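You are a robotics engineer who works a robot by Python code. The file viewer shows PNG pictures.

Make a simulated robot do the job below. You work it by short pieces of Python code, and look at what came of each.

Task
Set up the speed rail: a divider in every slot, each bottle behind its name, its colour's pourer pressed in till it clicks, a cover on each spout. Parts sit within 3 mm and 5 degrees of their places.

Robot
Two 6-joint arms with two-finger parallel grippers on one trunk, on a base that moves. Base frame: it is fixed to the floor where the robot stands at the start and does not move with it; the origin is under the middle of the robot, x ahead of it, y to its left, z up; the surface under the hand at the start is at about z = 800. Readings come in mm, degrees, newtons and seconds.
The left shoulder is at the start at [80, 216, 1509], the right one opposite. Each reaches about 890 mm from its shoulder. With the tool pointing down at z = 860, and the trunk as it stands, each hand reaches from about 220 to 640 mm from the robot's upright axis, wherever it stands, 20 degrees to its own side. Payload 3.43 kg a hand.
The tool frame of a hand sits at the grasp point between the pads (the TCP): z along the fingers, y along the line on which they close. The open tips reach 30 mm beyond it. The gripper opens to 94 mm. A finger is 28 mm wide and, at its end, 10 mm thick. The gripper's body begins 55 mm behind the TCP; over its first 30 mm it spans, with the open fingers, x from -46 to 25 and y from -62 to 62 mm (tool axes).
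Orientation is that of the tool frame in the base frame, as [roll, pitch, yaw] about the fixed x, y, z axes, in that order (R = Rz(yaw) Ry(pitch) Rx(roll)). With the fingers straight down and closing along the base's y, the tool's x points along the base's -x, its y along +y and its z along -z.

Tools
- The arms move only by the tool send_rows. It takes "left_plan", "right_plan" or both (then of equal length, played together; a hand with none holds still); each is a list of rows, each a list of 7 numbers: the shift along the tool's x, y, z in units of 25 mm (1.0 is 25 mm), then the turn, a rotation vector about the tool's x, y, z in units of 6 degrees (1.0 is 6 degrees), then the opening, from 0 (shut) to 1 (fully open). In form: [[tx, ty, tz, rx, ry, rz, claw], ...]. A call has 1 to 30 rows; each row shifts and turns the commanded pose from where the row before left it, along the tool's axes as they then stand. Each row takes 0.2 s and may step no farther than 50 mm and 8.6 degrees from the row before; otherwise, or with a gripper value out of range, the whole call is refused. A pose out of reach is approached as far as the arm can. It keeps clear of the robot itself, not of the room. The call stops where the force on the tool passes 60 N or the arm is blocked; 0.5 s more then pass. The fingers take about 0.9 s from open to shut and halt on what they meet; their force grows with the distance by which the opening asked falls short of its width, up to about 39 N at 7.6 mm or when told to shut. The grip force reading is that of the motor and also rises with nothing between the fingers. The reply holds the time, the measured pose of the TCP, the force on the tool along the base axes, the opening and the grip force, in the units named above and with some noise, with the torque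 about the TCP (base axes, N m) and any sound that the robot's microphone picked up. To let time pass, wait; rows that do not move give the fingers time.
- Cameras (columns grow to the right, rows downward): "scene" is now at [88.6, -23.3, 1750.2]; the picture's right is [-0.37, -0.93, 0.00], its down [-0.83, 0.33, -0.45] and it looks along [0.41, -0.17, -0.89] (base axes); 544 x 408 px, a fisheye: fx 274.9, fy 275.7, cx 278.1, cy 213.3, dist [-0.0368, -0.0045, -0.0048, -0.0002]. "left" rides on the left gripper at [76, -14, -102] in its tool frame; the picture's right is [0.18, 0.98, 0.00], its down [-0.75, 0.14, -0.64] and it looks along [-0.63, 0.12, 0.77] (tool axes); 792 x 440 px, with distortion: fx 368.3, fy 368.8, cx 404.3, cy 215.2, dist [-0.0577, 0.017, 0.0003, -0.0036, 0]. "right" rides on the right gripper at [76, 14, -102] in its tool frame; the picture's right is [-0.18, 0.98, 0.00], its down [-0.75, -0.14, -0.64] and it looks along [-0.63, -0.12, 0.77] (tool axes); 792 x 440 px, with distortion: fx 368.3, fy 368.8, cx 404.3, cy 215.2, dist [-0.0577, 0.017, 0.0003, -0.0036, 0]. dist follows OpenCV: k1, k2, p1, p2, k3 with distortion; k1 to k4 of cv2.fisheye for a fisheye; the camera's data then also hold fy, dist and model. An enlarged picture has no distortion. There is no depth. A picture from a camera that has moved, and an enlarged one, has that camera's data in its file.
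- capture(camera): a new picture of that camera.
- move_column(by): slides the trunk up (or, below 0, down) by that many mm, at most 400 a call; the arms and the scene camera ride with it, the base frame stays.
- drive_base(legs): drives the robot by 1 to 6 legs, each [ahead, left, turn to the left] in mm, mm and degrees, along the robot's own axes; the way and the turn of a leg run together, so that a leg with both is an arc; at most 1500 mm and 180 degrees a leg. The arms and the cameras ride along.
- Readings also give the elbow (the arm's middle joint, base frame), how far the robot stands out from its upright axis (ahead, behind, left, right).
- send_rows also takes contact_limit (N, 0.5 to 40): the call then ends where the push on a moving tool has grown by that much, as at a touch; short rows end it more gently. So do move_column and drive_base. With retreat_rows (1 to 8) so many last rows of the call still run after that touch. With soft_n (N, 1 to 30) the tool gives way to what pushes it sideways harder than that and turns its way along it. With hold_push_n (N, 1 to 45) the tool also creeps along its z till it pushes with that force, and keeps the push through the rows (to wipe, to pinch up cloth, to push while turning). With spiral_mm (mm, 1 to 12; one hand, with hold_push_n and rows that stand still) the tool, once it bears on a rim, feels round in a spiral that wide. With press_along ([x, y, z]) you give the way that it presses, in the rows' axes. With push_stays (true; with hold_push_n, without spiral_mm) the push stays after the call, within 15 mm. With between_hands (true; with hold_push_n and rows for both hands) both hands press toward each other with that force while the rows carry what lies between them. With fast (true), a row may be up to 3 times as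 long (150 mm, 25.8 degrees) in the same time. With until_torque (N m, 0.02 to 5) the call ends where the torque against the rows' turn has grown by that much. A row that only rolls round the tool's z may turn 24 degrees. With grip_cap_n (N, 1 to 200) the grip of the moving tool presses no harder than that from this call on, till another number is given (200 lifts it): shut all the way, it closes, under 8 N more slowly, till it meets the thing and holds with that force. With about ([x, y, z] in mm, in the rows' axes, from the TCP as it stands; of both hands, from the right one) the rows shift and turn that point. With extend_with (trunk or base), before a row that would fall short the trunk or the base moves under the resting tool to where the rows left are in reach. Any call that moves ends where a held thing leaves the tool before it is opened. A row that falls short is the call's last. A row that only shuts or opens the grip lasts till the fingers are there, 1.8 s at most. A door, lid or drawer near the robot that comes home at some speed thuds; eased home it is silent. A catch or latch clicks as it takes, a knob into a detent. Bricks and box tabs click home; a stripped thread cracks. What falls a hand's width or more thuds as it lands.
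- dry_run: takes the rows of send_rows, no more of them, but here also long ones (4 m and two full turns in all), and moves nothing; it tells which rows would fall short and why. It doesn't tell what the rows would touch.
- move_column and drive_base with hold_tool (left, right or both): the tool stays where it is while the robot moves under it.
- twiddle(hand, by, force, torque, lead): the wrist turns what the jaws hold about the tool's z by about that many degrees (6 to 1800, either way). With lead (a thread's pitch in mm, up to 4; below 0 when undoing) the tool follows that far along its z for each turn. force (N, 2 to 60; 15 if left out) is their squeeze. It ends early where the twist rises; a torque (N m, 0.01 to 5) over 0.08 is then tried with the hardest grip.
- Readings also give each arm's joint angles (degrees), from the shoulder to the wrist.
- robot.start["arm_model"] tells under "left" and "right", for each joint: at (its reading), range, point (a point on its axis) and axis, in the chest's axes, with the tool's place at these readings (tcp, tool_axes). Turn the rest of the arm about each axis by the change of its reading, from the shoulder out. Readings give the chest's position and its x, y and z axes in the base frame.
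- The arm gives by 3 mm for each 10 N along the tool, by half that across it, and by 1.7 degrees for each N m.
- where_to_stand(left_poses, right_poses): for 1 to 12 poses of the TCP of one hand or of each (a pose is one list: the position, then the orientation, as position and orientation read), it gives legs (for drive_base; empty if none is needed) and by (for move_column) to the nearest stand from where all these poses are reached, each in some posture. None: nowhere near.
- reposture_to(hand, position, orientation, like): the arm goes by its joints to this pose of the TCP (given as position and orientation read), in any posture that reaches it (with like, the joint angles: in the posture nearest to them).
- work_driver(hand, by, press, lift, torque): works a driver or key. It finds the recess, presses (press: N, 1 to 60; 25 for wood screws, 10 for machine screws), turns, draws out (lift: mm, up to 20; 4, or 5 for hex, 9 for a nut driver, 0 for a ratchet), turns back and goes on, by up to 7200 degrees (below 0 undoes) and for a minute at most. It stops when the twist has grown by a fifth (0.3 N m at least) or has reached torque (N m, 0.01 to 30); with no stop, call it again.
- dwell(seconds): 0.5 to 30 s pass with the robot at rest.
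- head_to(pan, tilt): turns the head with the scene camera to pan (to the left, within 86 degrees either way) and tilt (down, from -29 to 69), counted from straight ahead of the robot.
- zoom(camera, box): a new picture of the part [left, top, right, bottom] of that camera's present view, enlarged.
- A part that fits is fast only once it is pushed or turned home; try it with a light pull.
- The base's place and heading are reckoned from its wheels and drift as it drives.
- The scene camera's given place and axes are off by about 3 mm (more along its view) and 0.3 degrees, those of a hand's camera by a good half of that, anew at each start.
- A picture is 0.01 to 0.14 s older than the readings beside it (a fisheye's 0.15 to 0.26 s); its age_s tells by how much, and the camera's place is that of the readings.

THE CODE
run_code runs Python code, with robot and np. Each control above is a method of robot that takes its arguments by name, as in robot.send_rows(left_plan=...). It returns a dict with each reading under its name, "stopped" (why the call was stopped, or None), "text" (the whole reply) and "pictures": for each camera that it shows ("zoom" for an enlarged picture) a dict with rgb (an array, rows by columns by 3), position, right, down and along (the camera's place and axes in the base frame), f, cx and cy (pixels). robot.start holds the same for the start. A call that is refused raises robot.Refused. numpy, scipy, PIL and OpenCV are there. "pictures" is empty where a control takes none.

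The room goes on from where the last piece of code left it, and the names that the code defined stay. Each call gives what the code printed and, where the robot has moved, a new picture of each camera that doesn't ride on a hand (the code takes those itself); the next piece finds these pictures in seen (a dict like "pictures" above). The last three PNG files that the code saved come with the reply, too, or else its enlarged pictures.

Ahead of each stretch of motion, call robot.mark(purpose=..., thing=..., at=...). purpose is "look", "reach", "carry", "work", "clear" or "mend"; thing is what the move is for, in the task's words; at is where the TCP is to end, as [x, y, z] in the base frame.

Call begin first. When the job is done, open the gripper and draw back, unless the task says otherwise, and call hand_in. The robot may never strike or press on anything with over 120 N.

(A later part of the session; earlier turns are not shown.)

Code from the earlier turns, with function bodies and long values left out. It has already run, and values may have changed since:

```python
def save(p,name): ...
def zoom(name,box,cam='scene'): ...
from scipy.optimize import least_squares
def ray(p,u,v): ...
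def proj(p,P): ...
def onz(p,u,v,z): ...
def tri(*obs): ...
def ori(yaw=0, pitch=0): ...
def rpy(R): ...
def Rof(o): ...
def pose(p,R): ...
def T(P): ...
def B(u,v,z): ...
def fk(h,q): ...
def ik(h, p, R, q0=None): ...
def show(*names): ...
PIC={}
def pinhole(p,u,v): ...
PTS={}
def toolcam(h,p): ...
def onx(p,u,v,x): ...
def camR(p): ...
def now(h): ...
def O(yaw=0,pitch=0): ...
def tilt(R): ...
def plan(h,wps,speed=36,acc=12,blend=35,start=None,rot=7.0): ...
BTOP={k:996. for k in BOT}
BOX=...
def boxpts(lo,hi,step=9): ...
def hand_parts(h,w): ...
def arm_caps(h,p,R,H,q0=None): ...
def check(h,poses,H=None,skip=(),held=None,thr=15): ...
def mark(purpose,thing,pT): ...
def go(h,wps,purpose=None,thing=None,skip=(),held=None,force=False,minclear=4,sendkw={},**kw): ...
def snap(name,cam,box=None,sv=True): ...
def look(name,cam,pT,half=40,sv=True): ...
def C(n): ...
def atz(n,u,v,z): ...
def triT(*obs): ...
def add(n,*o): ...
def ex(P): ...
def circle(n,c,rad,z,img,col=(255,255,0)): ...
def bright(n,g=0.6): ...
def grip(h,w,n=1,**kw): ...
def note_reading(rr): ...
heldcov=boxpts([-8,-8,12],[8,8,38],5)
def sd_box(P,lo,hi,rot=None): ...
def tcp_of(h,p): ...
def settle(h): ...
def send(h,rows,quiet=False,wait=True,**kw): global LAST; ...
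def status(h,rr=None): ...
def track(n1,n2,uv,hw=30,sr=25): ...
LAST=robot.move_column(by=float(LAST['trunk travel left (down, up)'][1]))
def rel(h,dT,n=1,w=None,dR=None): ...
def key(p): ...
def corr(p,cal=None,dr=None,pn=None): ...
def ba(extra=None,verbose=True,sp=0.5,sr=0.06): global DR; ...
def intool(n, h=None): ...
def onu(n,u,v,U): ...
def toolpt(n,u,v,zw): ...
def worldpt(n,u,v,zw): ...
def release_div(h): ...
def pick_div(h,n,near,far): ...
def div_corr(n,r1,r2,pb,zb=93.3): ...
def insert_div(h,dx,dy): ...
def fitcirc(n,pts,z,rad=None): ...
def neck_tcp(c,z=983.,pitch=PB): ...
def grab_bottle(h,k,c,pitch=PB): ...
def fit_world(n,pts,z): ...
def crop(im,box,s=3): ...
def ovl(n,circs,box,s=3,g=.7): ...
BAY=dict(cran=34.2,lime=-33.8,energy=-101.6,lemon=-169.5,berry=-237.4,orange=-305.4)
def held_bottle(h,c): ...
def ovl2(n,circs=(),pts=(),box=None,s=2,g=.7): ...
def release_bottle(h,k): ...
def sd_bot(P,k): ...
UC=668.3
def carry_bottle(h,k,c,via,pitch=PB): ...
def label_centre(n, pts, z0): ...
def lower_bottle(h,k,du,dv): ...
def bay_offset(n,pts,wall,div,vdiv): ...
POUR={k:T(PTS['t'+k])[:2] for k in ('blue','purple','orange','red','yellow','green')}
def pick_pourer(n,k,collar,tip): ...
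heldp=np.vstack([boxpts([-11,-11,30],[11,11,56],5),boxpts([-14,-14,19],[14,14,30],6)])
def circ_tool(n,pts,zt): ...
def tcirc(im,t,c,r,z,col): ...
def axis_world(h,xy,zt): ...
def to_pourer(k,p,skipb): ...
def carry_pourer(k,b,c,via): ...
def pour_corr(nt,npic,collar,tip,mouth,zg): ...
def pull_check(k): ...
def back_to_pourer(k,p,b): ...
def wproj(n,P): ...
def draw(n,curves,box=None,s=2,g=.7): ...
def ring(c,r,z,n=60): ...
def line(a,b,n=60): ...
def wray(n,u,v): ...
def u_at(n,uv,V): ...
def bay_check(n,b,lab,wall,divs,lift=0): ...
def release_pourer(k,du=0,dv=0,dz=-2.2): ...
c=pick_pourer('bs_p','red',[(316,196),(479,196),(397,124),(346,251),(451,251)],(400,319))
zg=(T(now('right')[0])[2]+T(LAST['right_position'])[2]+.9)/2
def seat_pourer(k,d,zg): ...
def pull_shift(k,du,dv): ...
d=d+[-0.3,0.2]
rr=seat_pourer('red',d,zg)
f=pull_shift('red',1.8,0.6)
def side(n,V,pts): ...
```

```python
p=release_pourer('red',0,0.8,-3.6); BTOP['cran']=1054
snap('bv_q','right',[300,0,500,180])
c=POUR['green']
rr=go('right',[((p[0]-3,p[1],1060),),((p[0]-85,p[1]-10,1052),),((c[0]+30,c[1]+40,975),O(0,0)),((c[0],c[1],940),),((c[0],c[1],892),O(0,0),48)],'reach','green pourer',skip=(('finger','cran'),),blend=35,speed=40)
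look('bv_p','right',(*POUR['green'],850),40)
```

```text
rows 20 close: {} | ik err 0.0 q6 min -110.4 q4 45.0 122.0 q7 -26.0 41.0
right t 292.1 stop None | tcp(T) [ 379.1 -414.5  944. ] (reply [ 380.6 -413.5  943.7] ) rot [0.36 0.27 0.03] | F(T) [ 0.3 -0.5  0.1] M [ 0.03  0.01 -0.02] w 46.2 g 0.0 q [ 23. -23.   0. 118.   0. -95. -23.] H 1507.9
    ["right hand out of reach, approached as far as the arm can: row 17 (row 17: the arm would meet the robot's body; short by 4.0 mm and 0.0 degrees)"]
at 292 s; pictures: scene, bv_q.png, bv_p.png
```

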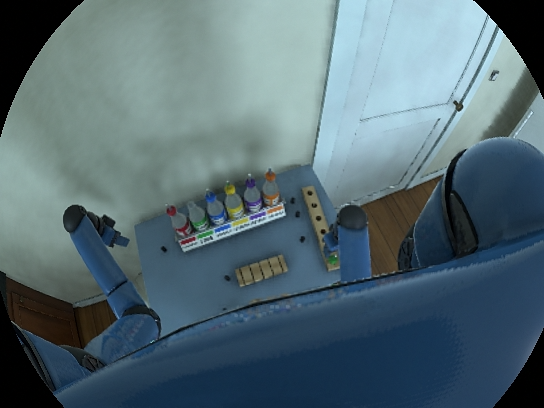

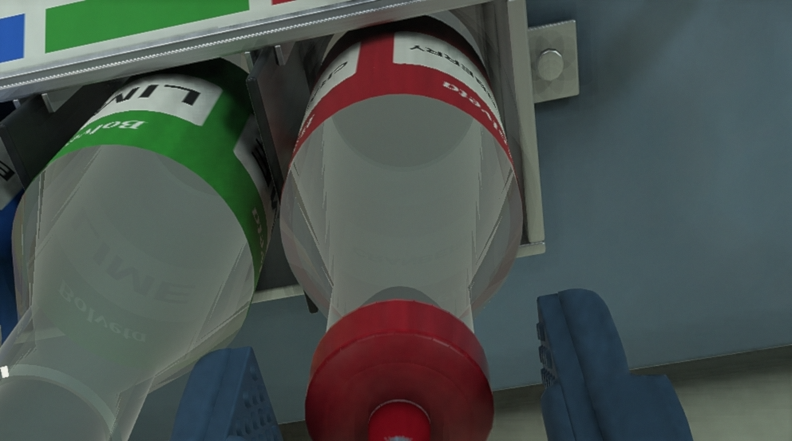

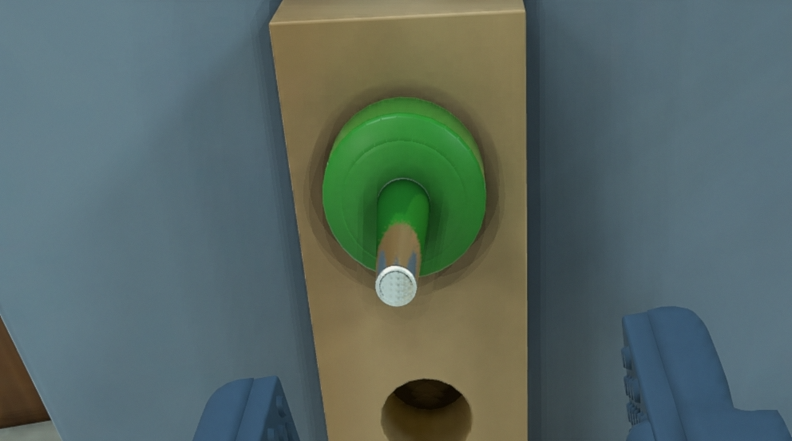

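```python
o=bay_check('bv_q','cran',[(402,94),(280,217),(524,207),(319,129),(484,129)],(275,289),[((250,77),0)])
c=fitcirc('bv_p',[(323,193),(486,193),(404,113),(352,254),(458,254)],840); print(worldpt('bv_p',396,286,880.7))
for pit in (0,-3,-5,-8):
    off=-24.5*np.sin(np.radians(pit))
    rows,poses=plan('right',[((c[0]+off+2,c[1]+2,915),O(0,pit)),((c[0]+off,c[1],892),O(0,pit)),((c[0]+off,c[1],861),),((c[0]+off,c[1],905),),((c[0]+60,c[1]+50,950),)],speed=20,blend=3)
    print(pit,len(rows),robot.dry_run(right_plan=rows)['text'])
```

```text
label centre [669.44  33.52] z by size 928.1 z expected 928.5
cran offset [-0.8 -0.9] div errs [0.2]
circle [ 370.18 -423.82] r 15.61 res 0.26
[ 370.53 -423.86  880.7 ]
0 12 right hand would fall short: row 1, 2, 3, 4, 5, 6 (row 1: the arm would meet the robot's body; short by 11.0 mm and 0.0 degrees; another posture of the arm reaches the last pose; with extend_with the robot looks for a place from which the rows are in reach)
-3 12 every row is in reach
-5 12 every row is in reach
-8 12 every row is in reach
at 292 s; pictures: scene
```

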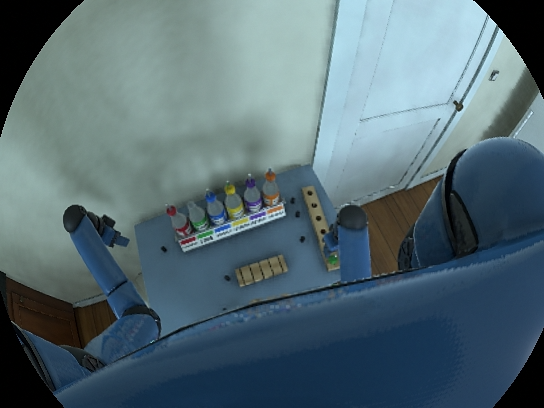

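```python
PG=-3.5; off=-24.5*np.sin(np.radians(PG))
rr=go('right',[((c[0]+off+2,c[1]+2,918),O(0,PG)),((c[0]+off,c[1],890),O(0,PG),48)],'reach','green pourer',speed=20,acc=10,blend=10,skip=(('finger','spouts'),))
look('bw_p','right',(*c,850),40)
```

```text
rows 5 close: {} | ik err 0.0 q6 min -94.5 q4 107.0 116.0 q7 -24.0 -23.0
right t 293.5 stop None | tcp(T) [ 373.6 -424.6  891.1] (reply [ 372.3 -423.8  890.3] ) rot [-0.23  3.44  0.04] | F(T) [-0.5  0.1 -0.1] M [0.   0.01 0.  ] w 48.0 g 0.0 q [ 24. -21.   0. 107.  -2. -89. -24.] H 1507.9
at 293 s; pictures: scene, bw_p.png
```

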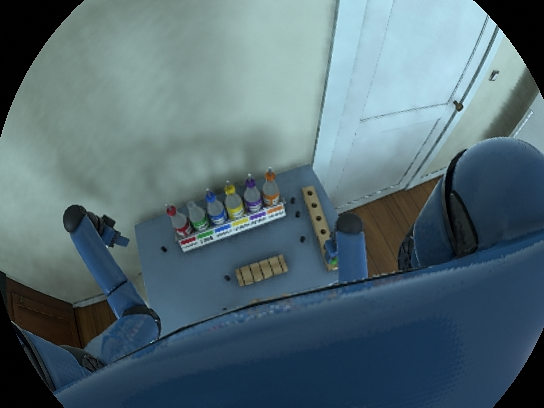

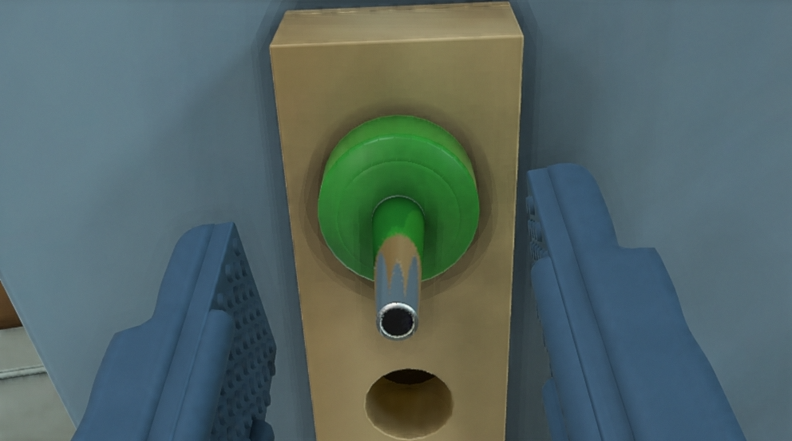

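```python
c1=fitcirc('bw_p',[(318,209),(480,209),(399,137),(348,264),(452,264)],840); c2=worldpt('bw_p',398,321,880.7)[:2]; c=(c1+c2)/2; print(c2)
p=T(now('right')[0]); zc=(p[2]+T(LAST['right_position'])[2]+.9)/2
mark('reach','green pourer',(c[0]+off,c[1],861.5))
rr=send('right',rel('right',(c[0]+off-p[0],c[1]-p[1],-14),1,w=44)+rel('right',(0,0,861.5-zc+14),2,w=42),contact_limit=4)
rr=grip('right',0,grip_cap_n=200); zg=(T(now('right')[0])[2]+T(LAST['right_position'])[2]+.9)/2
wps=[((c[0]+off,c[1],925),),((480,-300,1000),),((615,-45,1066),),((UC-1+off,BAY['lime'],1063),O(0,PG))]
rows,poses=plan('right',wps,blend=30); t=robot.dry_run(right_plan=rows)['text']; print(t); assert 'every row' in t
rr=go('right',wps,'carry','green pourer',held=heldp,skip=(('held','spouts'),('held','prack'),('finger','spouts'),('finger','prack'),('held','table')),blend=30,minclear=3)
snap('bx_t','right',[280,50,530,250]); snap('bx_p','right',[320,50,480,180]); print(zg)
```

```text
circle [ 372.56 -423.57] r 15.59 res 0.39
[ 372.34 -423.59]
right t 295.4 stop None | tcp(T) [ 373.7 -423.6  862.3] (reply [ 372.7 -423.9  861.1] ) rot [-0.23  3.48  0.09] | F(T) [-0.6  0.3  0.2] M [-0.   -0.01 -0.04] w 42.3 g 0.0 q [ 24. -20.   0. 100.  -2. -84. -24.] H 1507.9
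right t 296.1 stop None | tcp(T) [ 374.  -423.5  862.7] (reply [ 373.  -423.9  861.5] ) rot [-0.24  3.49  0.09] | F(T) [ 0.6  0.1 -0.4] M [-0.01 -0.01  0.05] w 30.3 g 39.2 q [ 24. -20.   0. 100.  -2. -84. -24.] H 1507.9
every row is in reach
 rows 19 close: {('held', 'lime'): (4.4, 18)} | ik err 0.0 q6 min -114.5 q4 60.0 116.0 q7 -24.0 33.0
right t 300.5 stop None | tcp(T) [ 667.9  -35.4 1063.5] (reply [ 667.8  -34.2 1063.3] ) rot [0.14 3.36 0.12] | F(T) [-0.1 -1.   0.1] M [ 0.    0.   -0.01] w 30.3 g 39.2 q [ -31.   39.    0.   60.    2. -102.   31.] H 1507.9
862.567771770956
at 300 s; pictures: scene, bx_t.png, bx_p.png
```

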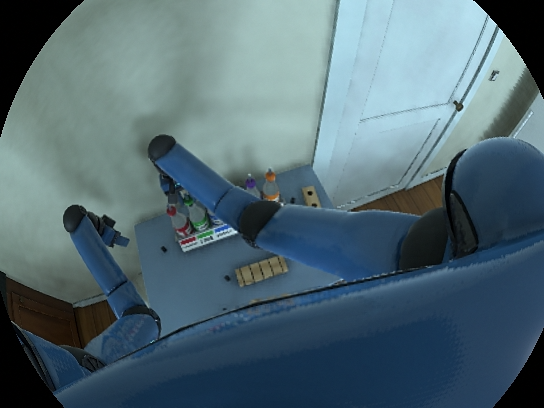

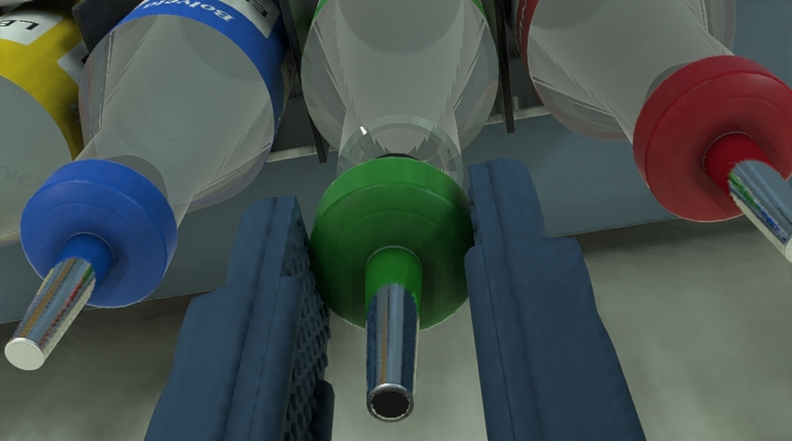

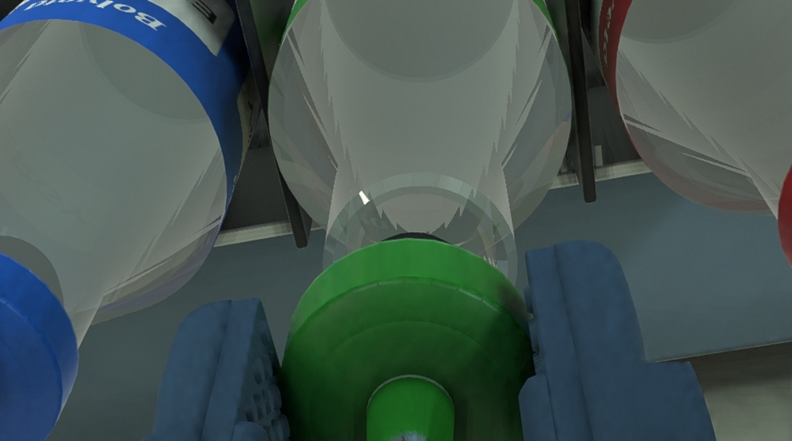

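```python
p,R=now('right'); z=T(p)[2]
a=fitcirc('bx_t',[(310,253),(477,247),(395,186),(340,314),(452,312)],z-zg+840); b=worldpt('bx_t',390,403,z-zg+880.7)[:2]
m=fitcirc('bx_p',[(322,268),(518,265),(419,172),(351,200),(490,202)],1001.5); dW=m-(0.75*a+0.25*b)+[0.3,0.2]; print(b,dW); assert np.abs(dW).max()<4
d=np.array([-dW[0],dW[1]])
rr=seat_pourer('green',d,zg)
assert 'snap' in rr['text']
f=pull_shift('green',2.3,-0.3); assert f<-1.6
snap('by_q','right',[300,0,500,180]); snap('by_b','left',[150,140,300,255])
```

```text
circle [667.11 -35.41] r 15.35 res 0.17
circle [667.48 -34.36] r 14.25 res 0.13
[666.93 -35.82] [0.71 1.35]
right t 302.7 stop stopped in row 5 (right hand): the force on the tool changed by as much as was asked; the commanded pose now lies on the row's line, as far along as the tool got | tcp(T) [ 669.9  -33.1 1035.6] (reply [ 669.   -32.5 1035.6] ) rot [0.01 3.5  0.01] | F(T) [-0.7 -0.4 -0.9] M [-0.04  0.06 -0.05] w 30.3 g 38.9 q [-31.  40.   0.  55.   2. -97.  31.] H 1509.4
    ['heard: snap', "stopped in row 5 (right hand): the force on the tool changed by as much as was asked; the commanded pose now lies on the row's line, as far along as the tool got"]
right t 303.7 stop None | tcp(T) [ 666.8  -31.8 1035.3] (reply [ 668.4  -31.3 1033.3] ) rot [-0.03  3.29  0.29] | F(T) [-2.3 -0.7 19.9] M [-0.24  0.18  0.04] w 30.3 g 38.7 q [-31.  40.   0.  53.   2. -96.  31.] H 1509.1
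Traceback (most recent call last):
  File "code115", line 7, in <module>
    assert 'snap' in rr['text']
           ^^^^^^^^^^^^^^^^^^^^
AssertionError
at 304 s; pictures: scene
```

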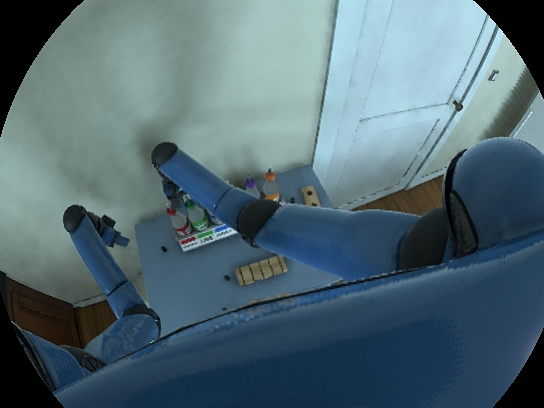

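```python
f=pull_shift('green',1.6,-0.8); assert f<-1.6
snap('by_q','right',[300,0,500,180]); snap('by_b','left',[150,140,300,255])
```

```text
right t 305.2 stop None | tcp(T) [ 670.1  -33.4 1035.5] (reply [ 669.4  -34.  1036.9] ) rot [0.09 3.47 0.11] | F(T) [ 0.2  0.1 -2.5] M [0.02 0.01 0.01] w 30.3 g 38.9 q [-31.  40.   0.  55.   2. -98.  31.] H 1507.8
pull -2.5
at 305 s; pictures: scene, by_q.png, by_b.png
```

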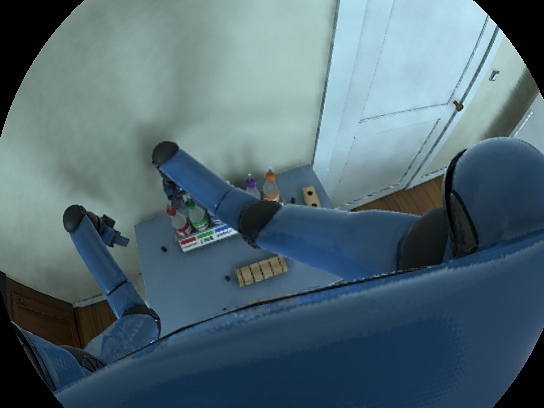

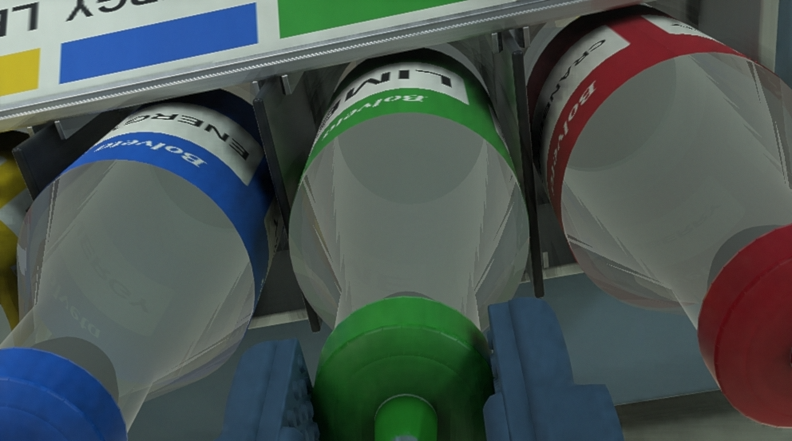

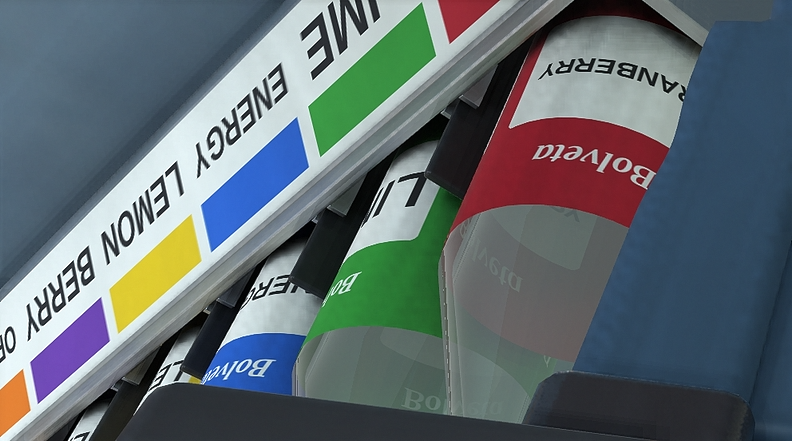

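```python
o=bay_check('by_q','lime',[(408,112),(289,232),(531,223),(328,145),(491,146)],(565,266),[((539,296),0),((315,331),1)],2)
print(side('by_b',34,[(527,62),(459,212)]),side('by_b',-33.3,[(384,180),(308,335)]))
assert np.abs(o).max()<2.5
p=release_pourer('green',-o[0]*.8 if abs(o[0])>.7 else 0,-o[1]*.8 if abs(o[1])>.7 else 0,-3.2); BTOP['lime']=1054
snap('bz_q','right',[300,0,500,180])
del BOX['spouts']
COV={'A':np.array([650,-390.5]),'B':np.array([587.5,-383.7]),'C':np.array([642,145.1]),'D':T(PTS['covD'])[:2],'E':T(PTS['covE'])[:2],'F':T(PTS['covF'])[:2]}
c=COV['D']
rr=go('right',[((p[0]-3,p[1],1060),),((p[0]-85,p[1]-10,1050),),((c[0]+5,c[1]+20,935),O(0,0)),((c[0],c[1],868),O(0,0),34)],'reach','cover',skip=(('finger','lime'),),blend=35,speed=40)
look('bz_c','right',(*c,822),35); look('bz_s','scene',(668,-135,960),230)
```

```text
label centre [668.86 -32.9 ] z by size 929.7 z expected 930.5
lime offset [-1.4  1.3] div errs [-0.4 -0.3]
[667.5, 667.0] [666.7, 666.9]
 rows 16 close: {} | ik err 0.0 q6 min -110.1 q4 57.0 104.0 q7 -5.0 34.0
right t 310.2 stop None | tcp(T) [ 489.8 -356.8  869.5] (reply [ 490.  -358.8  869.2] ) rot [0.08 0.06 0.23] | F(T) [ 0.1 -0.3  0.6] M [ 0.    0.   -0.01] w 34.0 g 0.2 q [  5.  -7.   0.  91.   0. -84.  -5.] H 1507.8
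at 310 s; pictures: scene, bz_q.png, bz_c.png, bz_s.png
```

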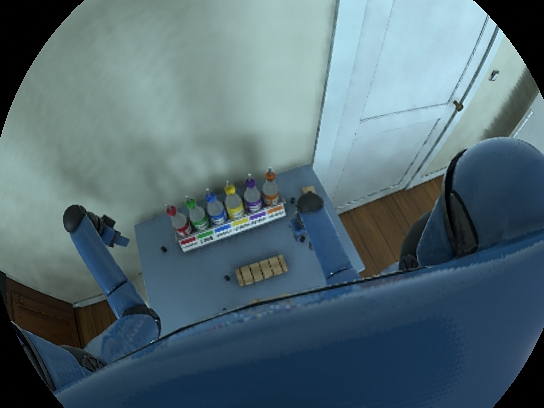

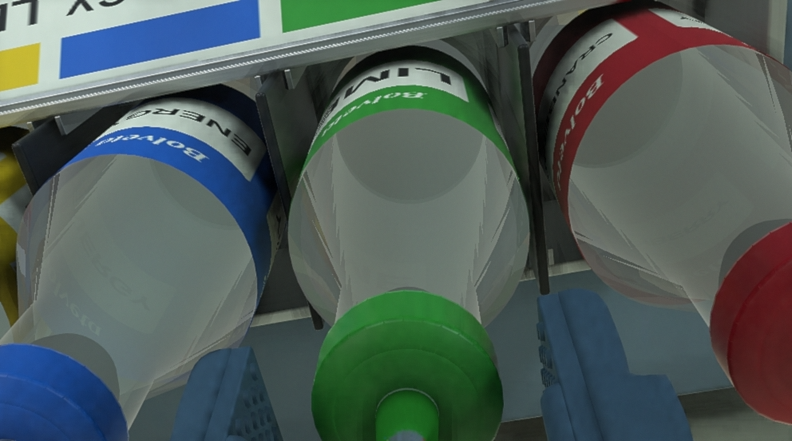

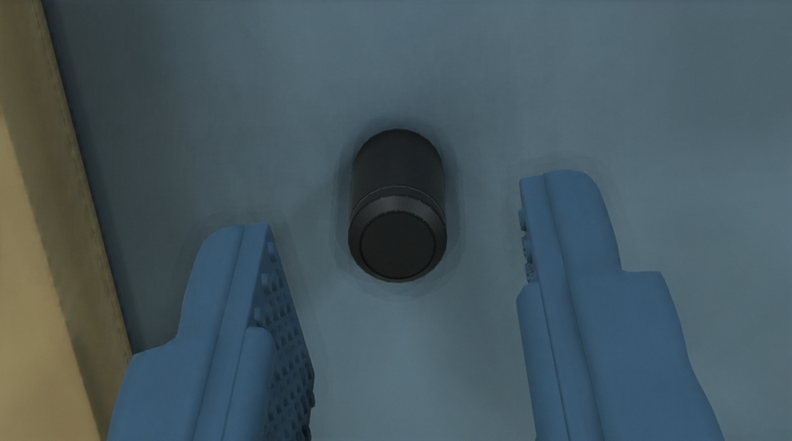

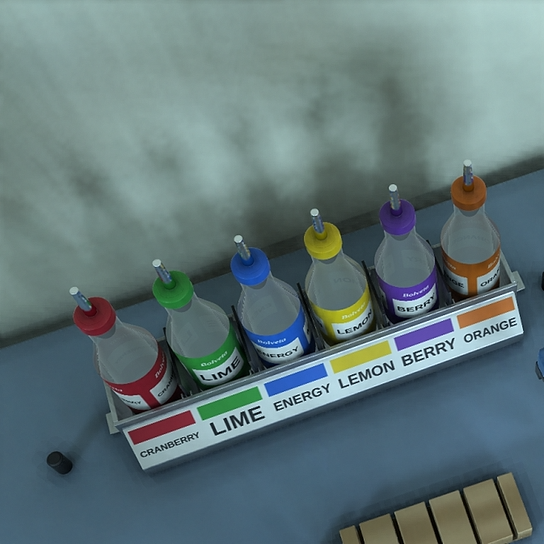

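```python
o=bay_check('bz_q','lime',[(408,109),(288,229),(531,220),(327,142),(491,143)],(570,261),[((544,293),0),((318,329),1)])
PC=8.
def pick_cover(h,n,top,yaw=0,pitch=PC,tr=()):
    c=worldpt(n,*top,827.2); print('cover',c); p=T(now(h)[0]); s=22*np.sin(np.radians(pitch))
    g=np.array([c[0]-s*np.cos(np.radians(yaw)),c[1]-s*np.sin(np.radians(yaw)),838])
    go(h,[(g,O(yaw,pitch),30)],'reach','cover',speed=18,acc=9,skip=(('finger','table'),)+tr)
    rr=grip(h,0,grip_cap_n=200); assert 13<rr[h+'_width']<17
    zg=(T(now(h)[0])[2]+T(rr[h+'_position'])[2]+(.9 if h=='right' else -.4))/2; return c,zg
def carry_cover(h,b,via,pitch=PC,yaw=0,sk=()):
    s=22*np.sin(np.radians(pitch)); wps=[(v,) for v in via]+[((UC-0.5-s*np.cos(np.radians(yaw)),BAY[b]-s*np.sin(np.radians(yaw)),1108),O(yaw,pitch))]
    rows,poses=plan(h,wps); t=robot.dry_run(**{h+'_plan':rows})['text']; assert 'every row' in t,t
    return go(h,wps,'carry','cover',held=heldcov,skip=(('finger','table'),('held','table'))+sk)
c,zg=pick_cover('right','bz_c',(397,244))
snap('ca_0','right',[335,80,467,180],sv=False)
rr=carry_cover('right','lemon',[(c[0],c[1]+5,920),(560,-250,1050),(630,-178,1110)])
snap('ca_p','right',[320,50,480,180]); print(zg)
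```

```text
label centre [670.34 -35.56] z by size 928.8 z expected 928.5
lime offset [-0.2 -0.1] div errs [-1.6 -1.6]
cover [ 490.67 -358.81  827.2 ]
 rows 4 close: {} | ik err 0.0 q6 min -81.6 q4 88.0 91.0 q7 -5.0 -5.0
right t 311.4 stop None | tcp(T) [ 485.8 -359.2  837.4] (reply [ 486.  -359.4  835.8] ) rot [-0.39 -8.04 -0.19] | F(T) [0.2 0.4 0.6] M [ 0.03  0.04 -0.01] w 30.0 g 0.0 q [  5. -10.   0.  88.   0. -70.  -5.] H 1507.8
right t 313.0 stop None | tcp(T) [ 485.8 -360.2  837. ] (reply [ 485.4 -360.7  837.8] ) rot [-0.44 -7.94 -0.26] | F(T) [0.2 0.6 0. ] M [-0.01  0.   -0.01] w 14.4 g 38.9 q [  5. -10.   0.  88.   0. -70.  -5.] H 1507.8
 rows 14 close: {} | ik err 0.0 q6 min -113.7 q4 91.0 113.0 q7 -5.0 19.0
right t 316.3 stop None | tcp(T) [ 662.6 -170.7 1110.7] (reply [ 664.1 -170.  1108.8] ) rot [ 0.16 -7.95  0.09] | F(T) [-1.4 -0.   0.4] M [0.01 0.02 0.01] w 14.4 g 39.6 q [ -20.   24.    0.   95.   -3. -111.   19.] H 1507.8
837.8639938276311
at 316 s; pictures: scene, ca_p.png
```

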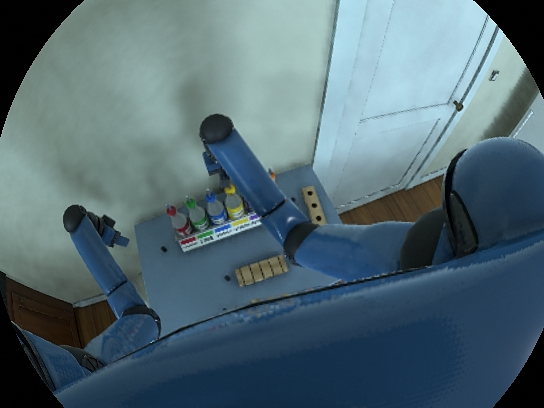

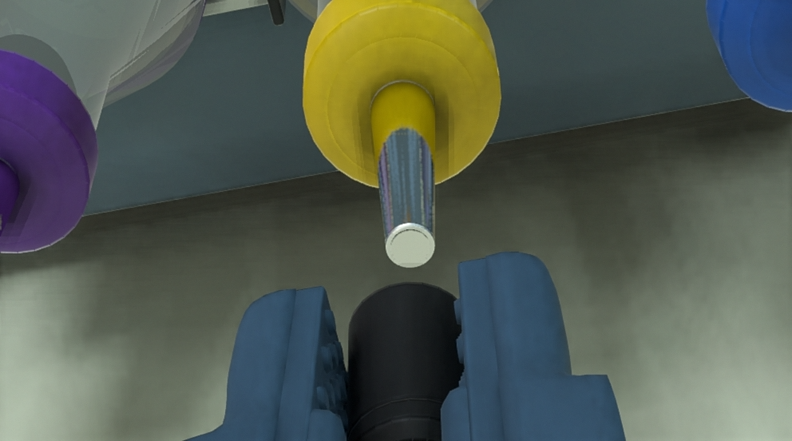

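```python
snap('ca_q','right',[340,85,460,205])
def cover_geom(n,zg,bot,top,tip,collar=None):
    h=PIC[n]['cam']; z=T(tcp_of(h,PIC[n])[0])[2]; zr=T(LAST[h+'_position'])[2]+(.9 if h=='right' else -.4); e=(z-zr)/2   # this picture's pose reads e too high
    lift=z-zg; P=np.array([worldpt(n,*q,801.2+lift)[:2] for q in bot])
    s=least_squares(lambda c:np.linalg.norm(P-c,axis=1)-8.0,[UC,P[:,1].mean()]); cb=s.x
    ct=worldpt(n,*top,827.2+lift)[:2] if top else cb
    t=worldpt(n,*tip,1053.2+e)[:2]; print('cover bottom',cb,'top',ct,'tip',t,'gap',round(801.2+lift-1053.2-e,1))
    if collar: fitcirc(n,collar,1012.5+e)
    return cb,ct,t,801.2+lift-1053.2-e
```

```text
at 316 s; pictures: ca_q.png
```

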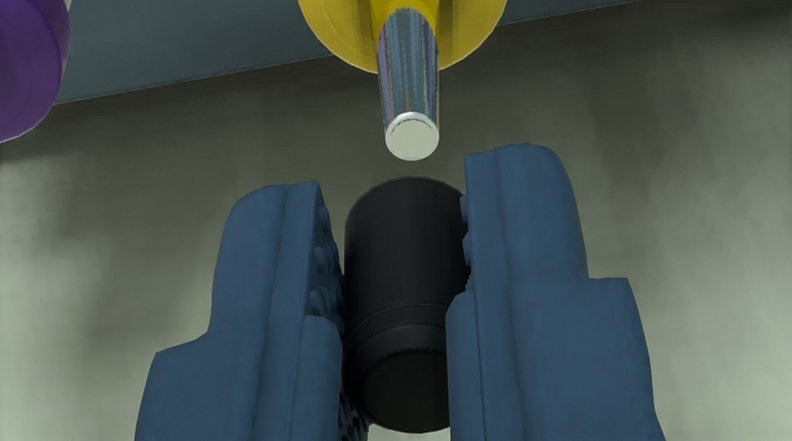

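```python
cb,ct,t,gap=cover_geom('ca_q',zg,[(412,177),(370,191),(452,188),(350,214)],(413,391),(412,137))
fitcirc('ca_p',[(303,95),(501,95),(402,8),(340,163),(465,163)],1012.5+0.5)
fitcirc('bz_c',[(348,236),(447,236),(398,282)],823); fitcirc('bz_c',[(398,129),(366,143),(430,142),(352,170),(445,168)],801.2)
```

```text
cover bottom [ 667.5  -170.53] top [ 667.69 -171.39] tip [ 667.64 -170.01] gap 20.3
circle [ 667.31 -169.87] r 15.49 res 0.57
circle [ 492.1  -359.01] r 8.03 res 0.0
circle [ 491.24 -358.72] r 8.28 res 0.14
at 316 s; pictures: none, as the robot has not moved
```

```python
p=T(now('right')[0]); mark('carry','cover',(p[0],p[1]+.5,1068))
rr=send('right',rel('right',(0,0.5,-8))+rel('right',(0,0,-40),4),contact_limit=5)
snap('cb_q','right',[340,85,460,205]); look('cb_s','scene',(668,-169,1040),45)
```

```text
right t 318.8 stop stopped in row 5 (right hand): the force on the tool changed by as much as was asked; the commanded pose now lies on the row's line, as far along as the tool got | tcp(T) [ 665.3 -170.6 1067.1] (reply [ 664.  -169.9 1068. ] ) rot [ 0.21 -7.83  0.18] | F(T) [-0.4  0.2  1. ] M [-0.01 -0.01  0.  ] w 14.4 g 39.3 q [ -20.   22.    0.   90.   -2. -104.   19.] H 1508.1
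    ["stopped in row 5 (right hand): the force on the tool changed by as much as was asked; the commanded pose now lies on the row's line, as far along as the tool got"]
at 319 s; pictures: scene, cb_q.png, cb_s.png
```

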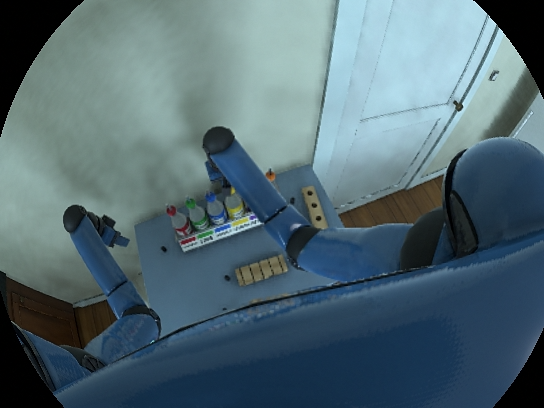

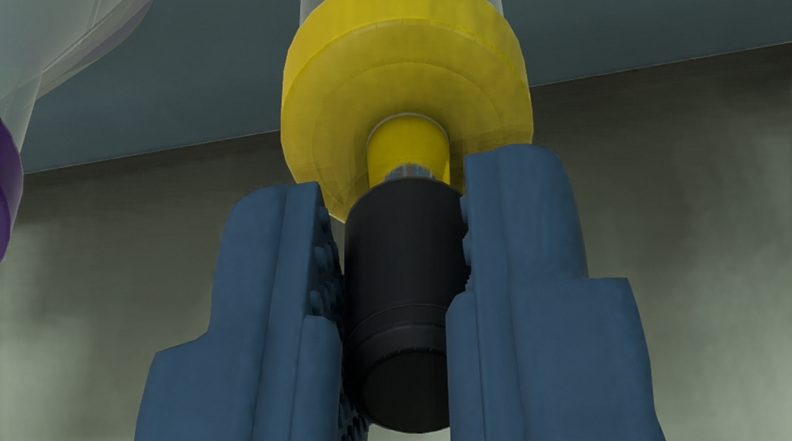

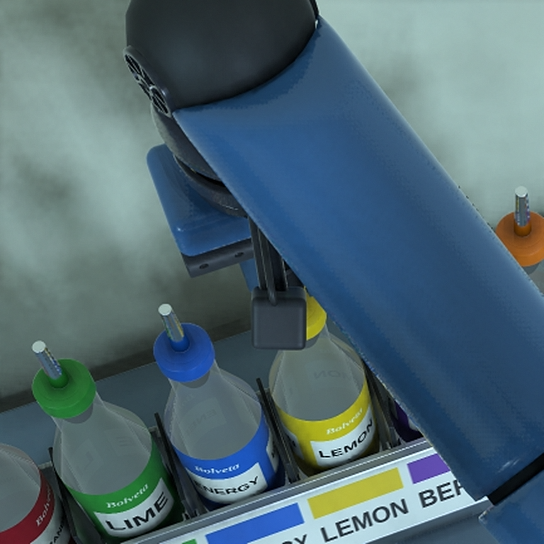

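```python
mark('work','cover',(664.8,-170.2,1067))
rr=send('right',rel('right',(0,0,-10),3),contact_limit=20)
snap('cc_q','right',[340,85,460,205])
```

```text
right t 319.7 stop None | tcp(T) [ 663.5 -168.9 1069. ] (reply [ 665.4 -169.3 1066.3] ) rot [ 0.16 -8.47  0.19] | F(T) [-1.1 -1.9 15.9] M [-0.05  0.02 -0.01] w 14.4 g 38.8 q [ -20.   22.    0.   90.   -3. -104.   19.] H 1508.0
at 320 s; pictures: scene, cc_q.png
```

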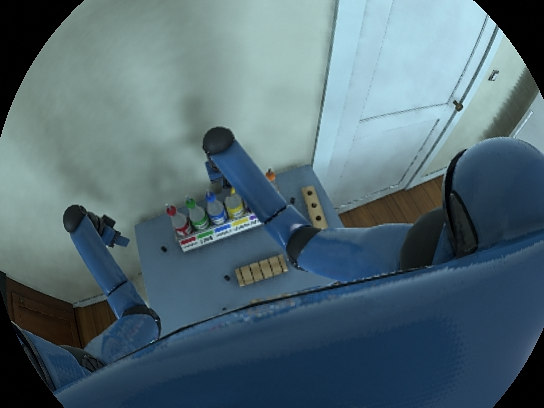

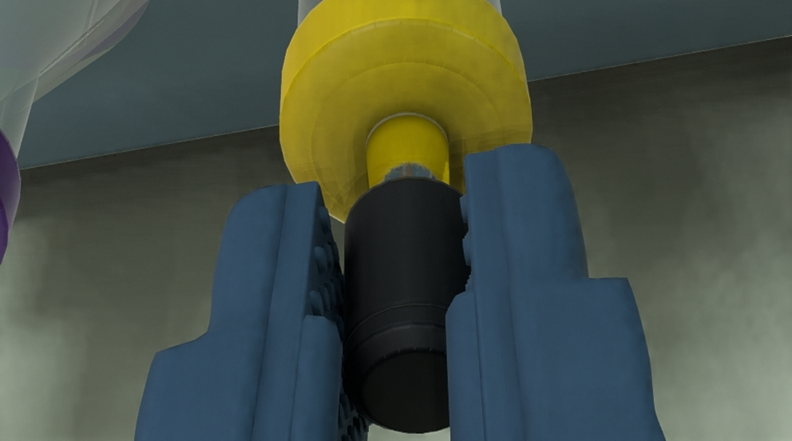

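```python
rr=send('right',rel('right',(0,0,-7),2),contact_limit=15)
up=0.52*(LAST['right_ft_force'][2]+2.6)+2.0
rr=send('right',rel('right',(0,0,up),3)+rel('right',(0,0,0),3))
snap('cd_q','right',[340,85,460,205])
```

```text
right t 321.0 stop stopped in row 2 (right hand): the force on the tool changed by as much as was asked; the commanded pose now lies on the row's line, as far along as the tool got | tcp(T) [ 666.6 -169.5 1068.1] (reply [ 669.  -169.  1068.1] ) rot [ 0.44 -9.07  0.09] | F(T) [-1.  -0.2  6.8] M [-0.02  0.08  0.01] w 14.4 g 38.5 q [ -20.   22.    0.   90.   -3. -104.   19.] H 1506.9
    ["stopped in row 2 (right hand): the force on the tool changed by as much as was asked; the commanded pose now lies on the row's line, as far along as the tool got"]
right t 322.6 stop None | tcp(T) [ 668.1 -169.1 1073.6] (reply [ 668.6 -169.8 1071.8] ) rot [ 0.26 -8.97  0.08] | F(T) [-1.4 -0.6  0.2] M [-0.02 -0.01 -0.02] w 14.4 g 39.0 q [ -20.   22.    0.   90.   -3. -104.   19.] H 1507.2
at 323 s; pictures: scene, cd_q.png
```

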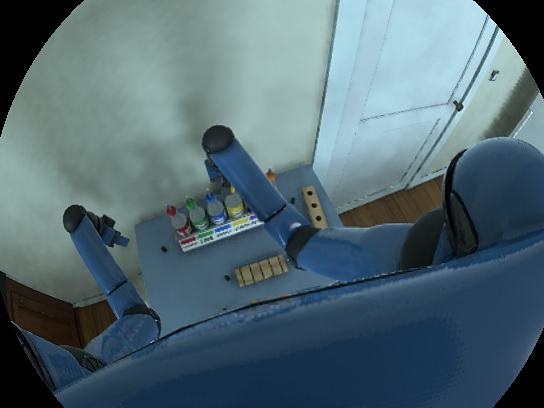

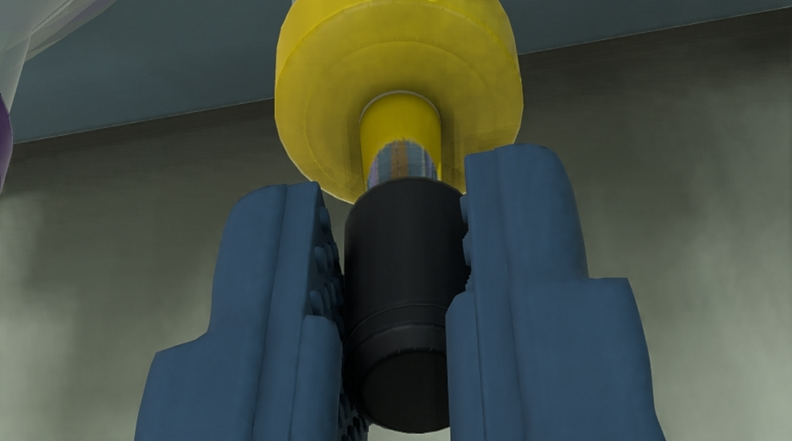

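```python
mark('carry','cover',(665,-169.8,1068))
rr=send('right',rel('right',(-2.8,-0.3,-1),1,dR=(0,0.9,0))+rel('right',(0,0,-8),2),contact_limit=4)
def release_cover(h):
    p=T(now(h)[0]); mark('clear','cover',(p[0],p[1],1110)); send(h,rel(h,(0,0,0),1,w=34),quiet=True); return T(now(h)[0])
p=release_cover('right'); BTOP['lemon']=1059
snap('ce_q','right',[300,0,500,200]); status('right')
```

```text
right t 324.0 stop stopped in row 3 (right hand): the force on the tool changed by as much as was asked; the commanded pose now lies on the row's line, as far along as the tool got | tcp(T) [ 666.4 -169.1 1069.1] (reply [ 667.8 -169.4 1067.9] ) rot [ 0.13 -7.95  0.2 ] | F(T) [-0.4 -0.2  0.5] M [0.   0.01 0.03] w 14.4 g 38.9 q [ -20.   22.    0.   89.   -3. -104.   19.] H 1507.2
    ["stopped in row 3 (right hand): the force on the tool changed by as much as was asked; the commanded pose now lies on the row's line, as far along as the tool got"]
right t 324.7 stop None | tcp(T) [ 666.3 -169.8 1067.9] (reply [ 665.7 -170.2 1068.2] ) rot [ 0.17 -7.77  0.08] | F(T) [-0.7  0.6 -1.3] M [ 0.03  0.   -0.04] w 34.4 g 0.0 q [ -20.   22.    0.   90.   -3. -104.   19.] H 1507.2
at 325 s; pictures: scene, ce_q.png
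```

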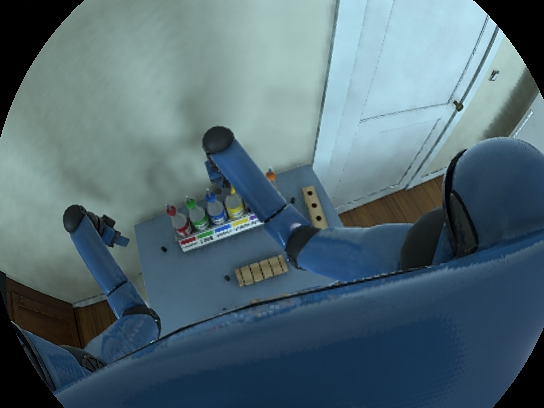

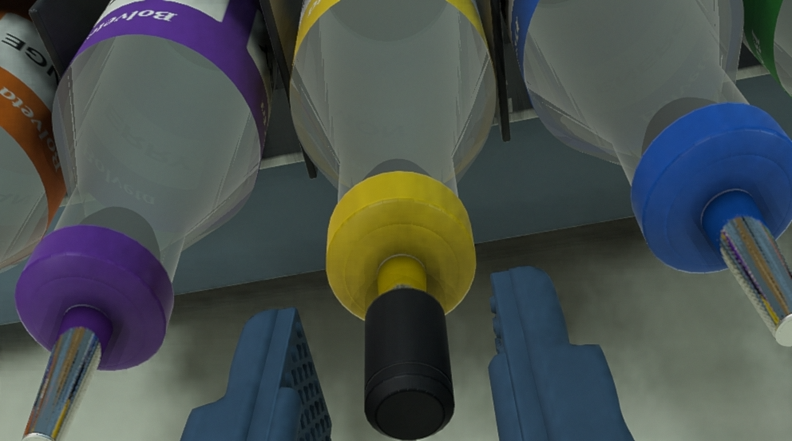

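```python
rr=go('right',[((p[0]-1,p[1],1098),None,36),((665,-102.2,1098),O(0,3),46),((666.2,-102.2,1034),O(0,0),46)],'mend','energy bottle',skip=(('finger','lemon'),('finger','energy')),blend=10,speed=28)
snap('cf_q','right',[300,0,500,200])
```

```text
rows 8 close: {} | ik err 0.0 q6 min -110.3 q4 71.0 93.0 q7 19.0 26.0
right t 327.3 stop None | tcp(T) [ 664.7 -101.7 1035.4] (reply [ 664.7 -102.9 1035. ] ) rot [ 0.35 -0.11  0.01] | F(T) [ 0.3  0.4 -0.1] M [-0.02 -0.02 -0.02] w 46.4 g 0.0 q [ -26.   30.    0.   72.    0. -101.   26.] H 1507.2
at 327 s; pictures: scene, cf_q.png
```

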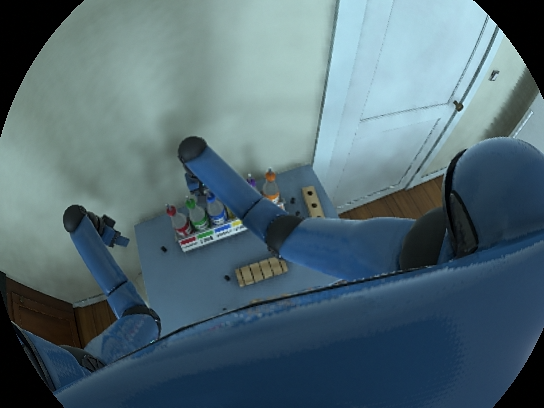

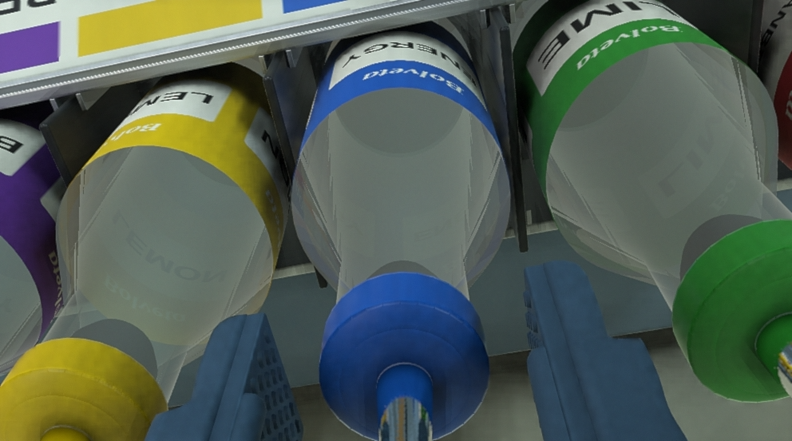

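```python
o=bay_check('cf_q','energy',[(402,88),(292,198),(512,190),(327,119),(477,120)],(545,223),[((523,251),1),((322,287),2)])
ol=bay_check('cf_q','lemon',[(135,146),(56,255),(282,245),(200,162),(255,200),(75,185)],(295,265),[((322,287),2)])
cc=fitcirc('cf_q',[(319,372),(490,366),(405,300)],1012.5); p=T(now('right')[0]); print(cc-p[:2])
mark('mend','energy bottle',(p[0]-o[0],p[1]-o[1],1035))
dv=cc[1]-p[1]
rr=send('right',rel('right',(cc[0]-p[0],dv,-1),1,w=40)+rel('right',(0,0,0),1,w=0),grip_cap_n=200)
rr=send('right',rel('right',(0,0,4.2))+rel('right',(0,0,0))+rel('right',(-o[0],-o[1],0))+rel('right',(0,0,0),2))
snap('cg_q','right',[300,0,500,200])
```

```text
label centre [ 666.89 -101.92] z by size 928.7 z expected 928.5
energy offset [-3.  -0.1] div errs [-0.6  0.1]
label centre [ 668.17 -165.6 ] z by size 943.9 z expected 928.5
lemon offset [-0.6  3.8] div errs [0.1]
circle [ 666.52 -101.99] r 15.99 res 0.0
[ 1.85 -0.27]
right t 328.0 stop None | tcp(T) [ 667.1 -101.6 1035.8] (reply [ 666.9 -102.9 1034.4] ) rot [ 0.12 -0.08  0.03] | F(T) [0.1 0.3 2.4] M [ 0.03 -0.05 -0.02] w 30.4 g 38.9 q [ -26.   30.    0.   71.    0. -101.   26.] H 1508.1
right t 329.1 stop None | tcp(T) [ 670.4 -103.  1037.2] (reply [ 670.6 -102.  1035.6] ) rot [0.09 0.02 0.06] | F(T) [-0.5  1.  -2.6] M [ 0.01 -0.02  0.02] w 30.4 g 39.1 q [ -26.   31.    0.   70.    0. -101.   26.] H 1508.5
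at 329 s; pictures: scene, cg_q.png
```

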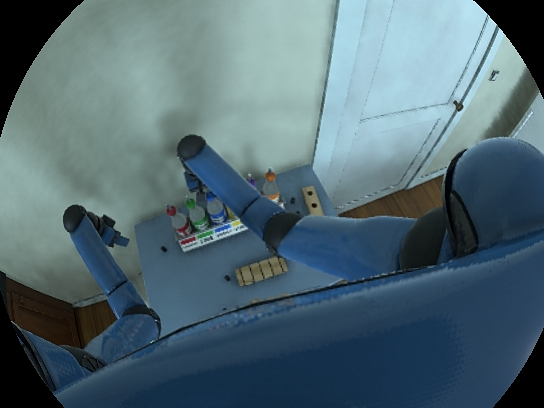

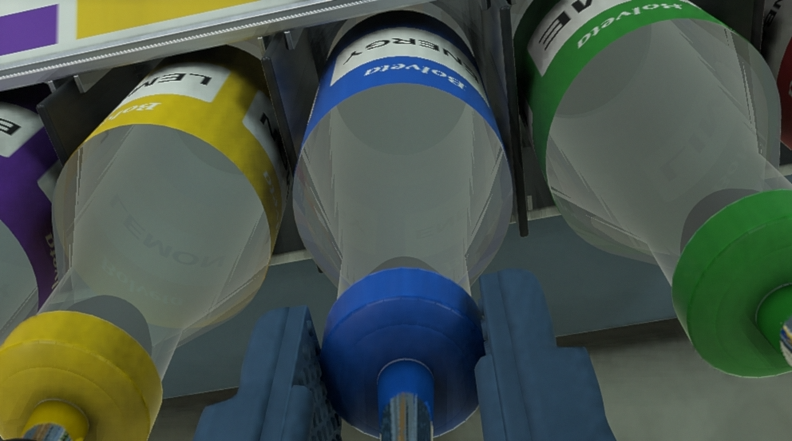

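```python
o=bay_check('cg_q','energy',[(403,83),(293,194),(513,186),(328,114),(478,115)],(545,209),[((524,235),1)],1.5)
assert np.abs(o).max()<1.6
p=release_pourer('blue',0,0,-3)
snap('ch_q','right',[300,0,500,200])
c=COV['B']
rr=go('right',[((p[0]-3,p[1],1060),),((p[0]-90,p[1]-10,1050),),((c[0]-12,c[1]+10,990),O(0,PC)),((c[0]-3,c[1],935),),((c[0]-3,c[1],870),O(0,PC),34)],'reach','cover',skip=(('finger','energy'),),blend=35,speed=40)
look('ch_c','right',(*c,822),35)
```

```text
label centre [ 671.39 -103.21] z by size 929.7 z expected 930.0
energy offset [ 0.6 -0.1] div errs [-1.5]
 rows 16 close: {('finger', 'sign'): (11.7, 15)} | ik err 0.0 q6 min -110.4 q4 72.0 104.0 q7 -8.0 28.0
right t 333.6 stop None | tcp(T) [ 583.  -385.3  869.8] (reply [ 583.6 -385.6  870.3] ) rot [-0.15 -8.1  -0.03] | F(T) [0.3 0.2 0.2] M [-0.05 -0.   -0.03] w 33.9 g 0.0 q [  8.   4.   0.  79.   1. -75.  -8.] H 1510.5
at 334 s; pictures: scene, ch_q.png, ch_c.png
```

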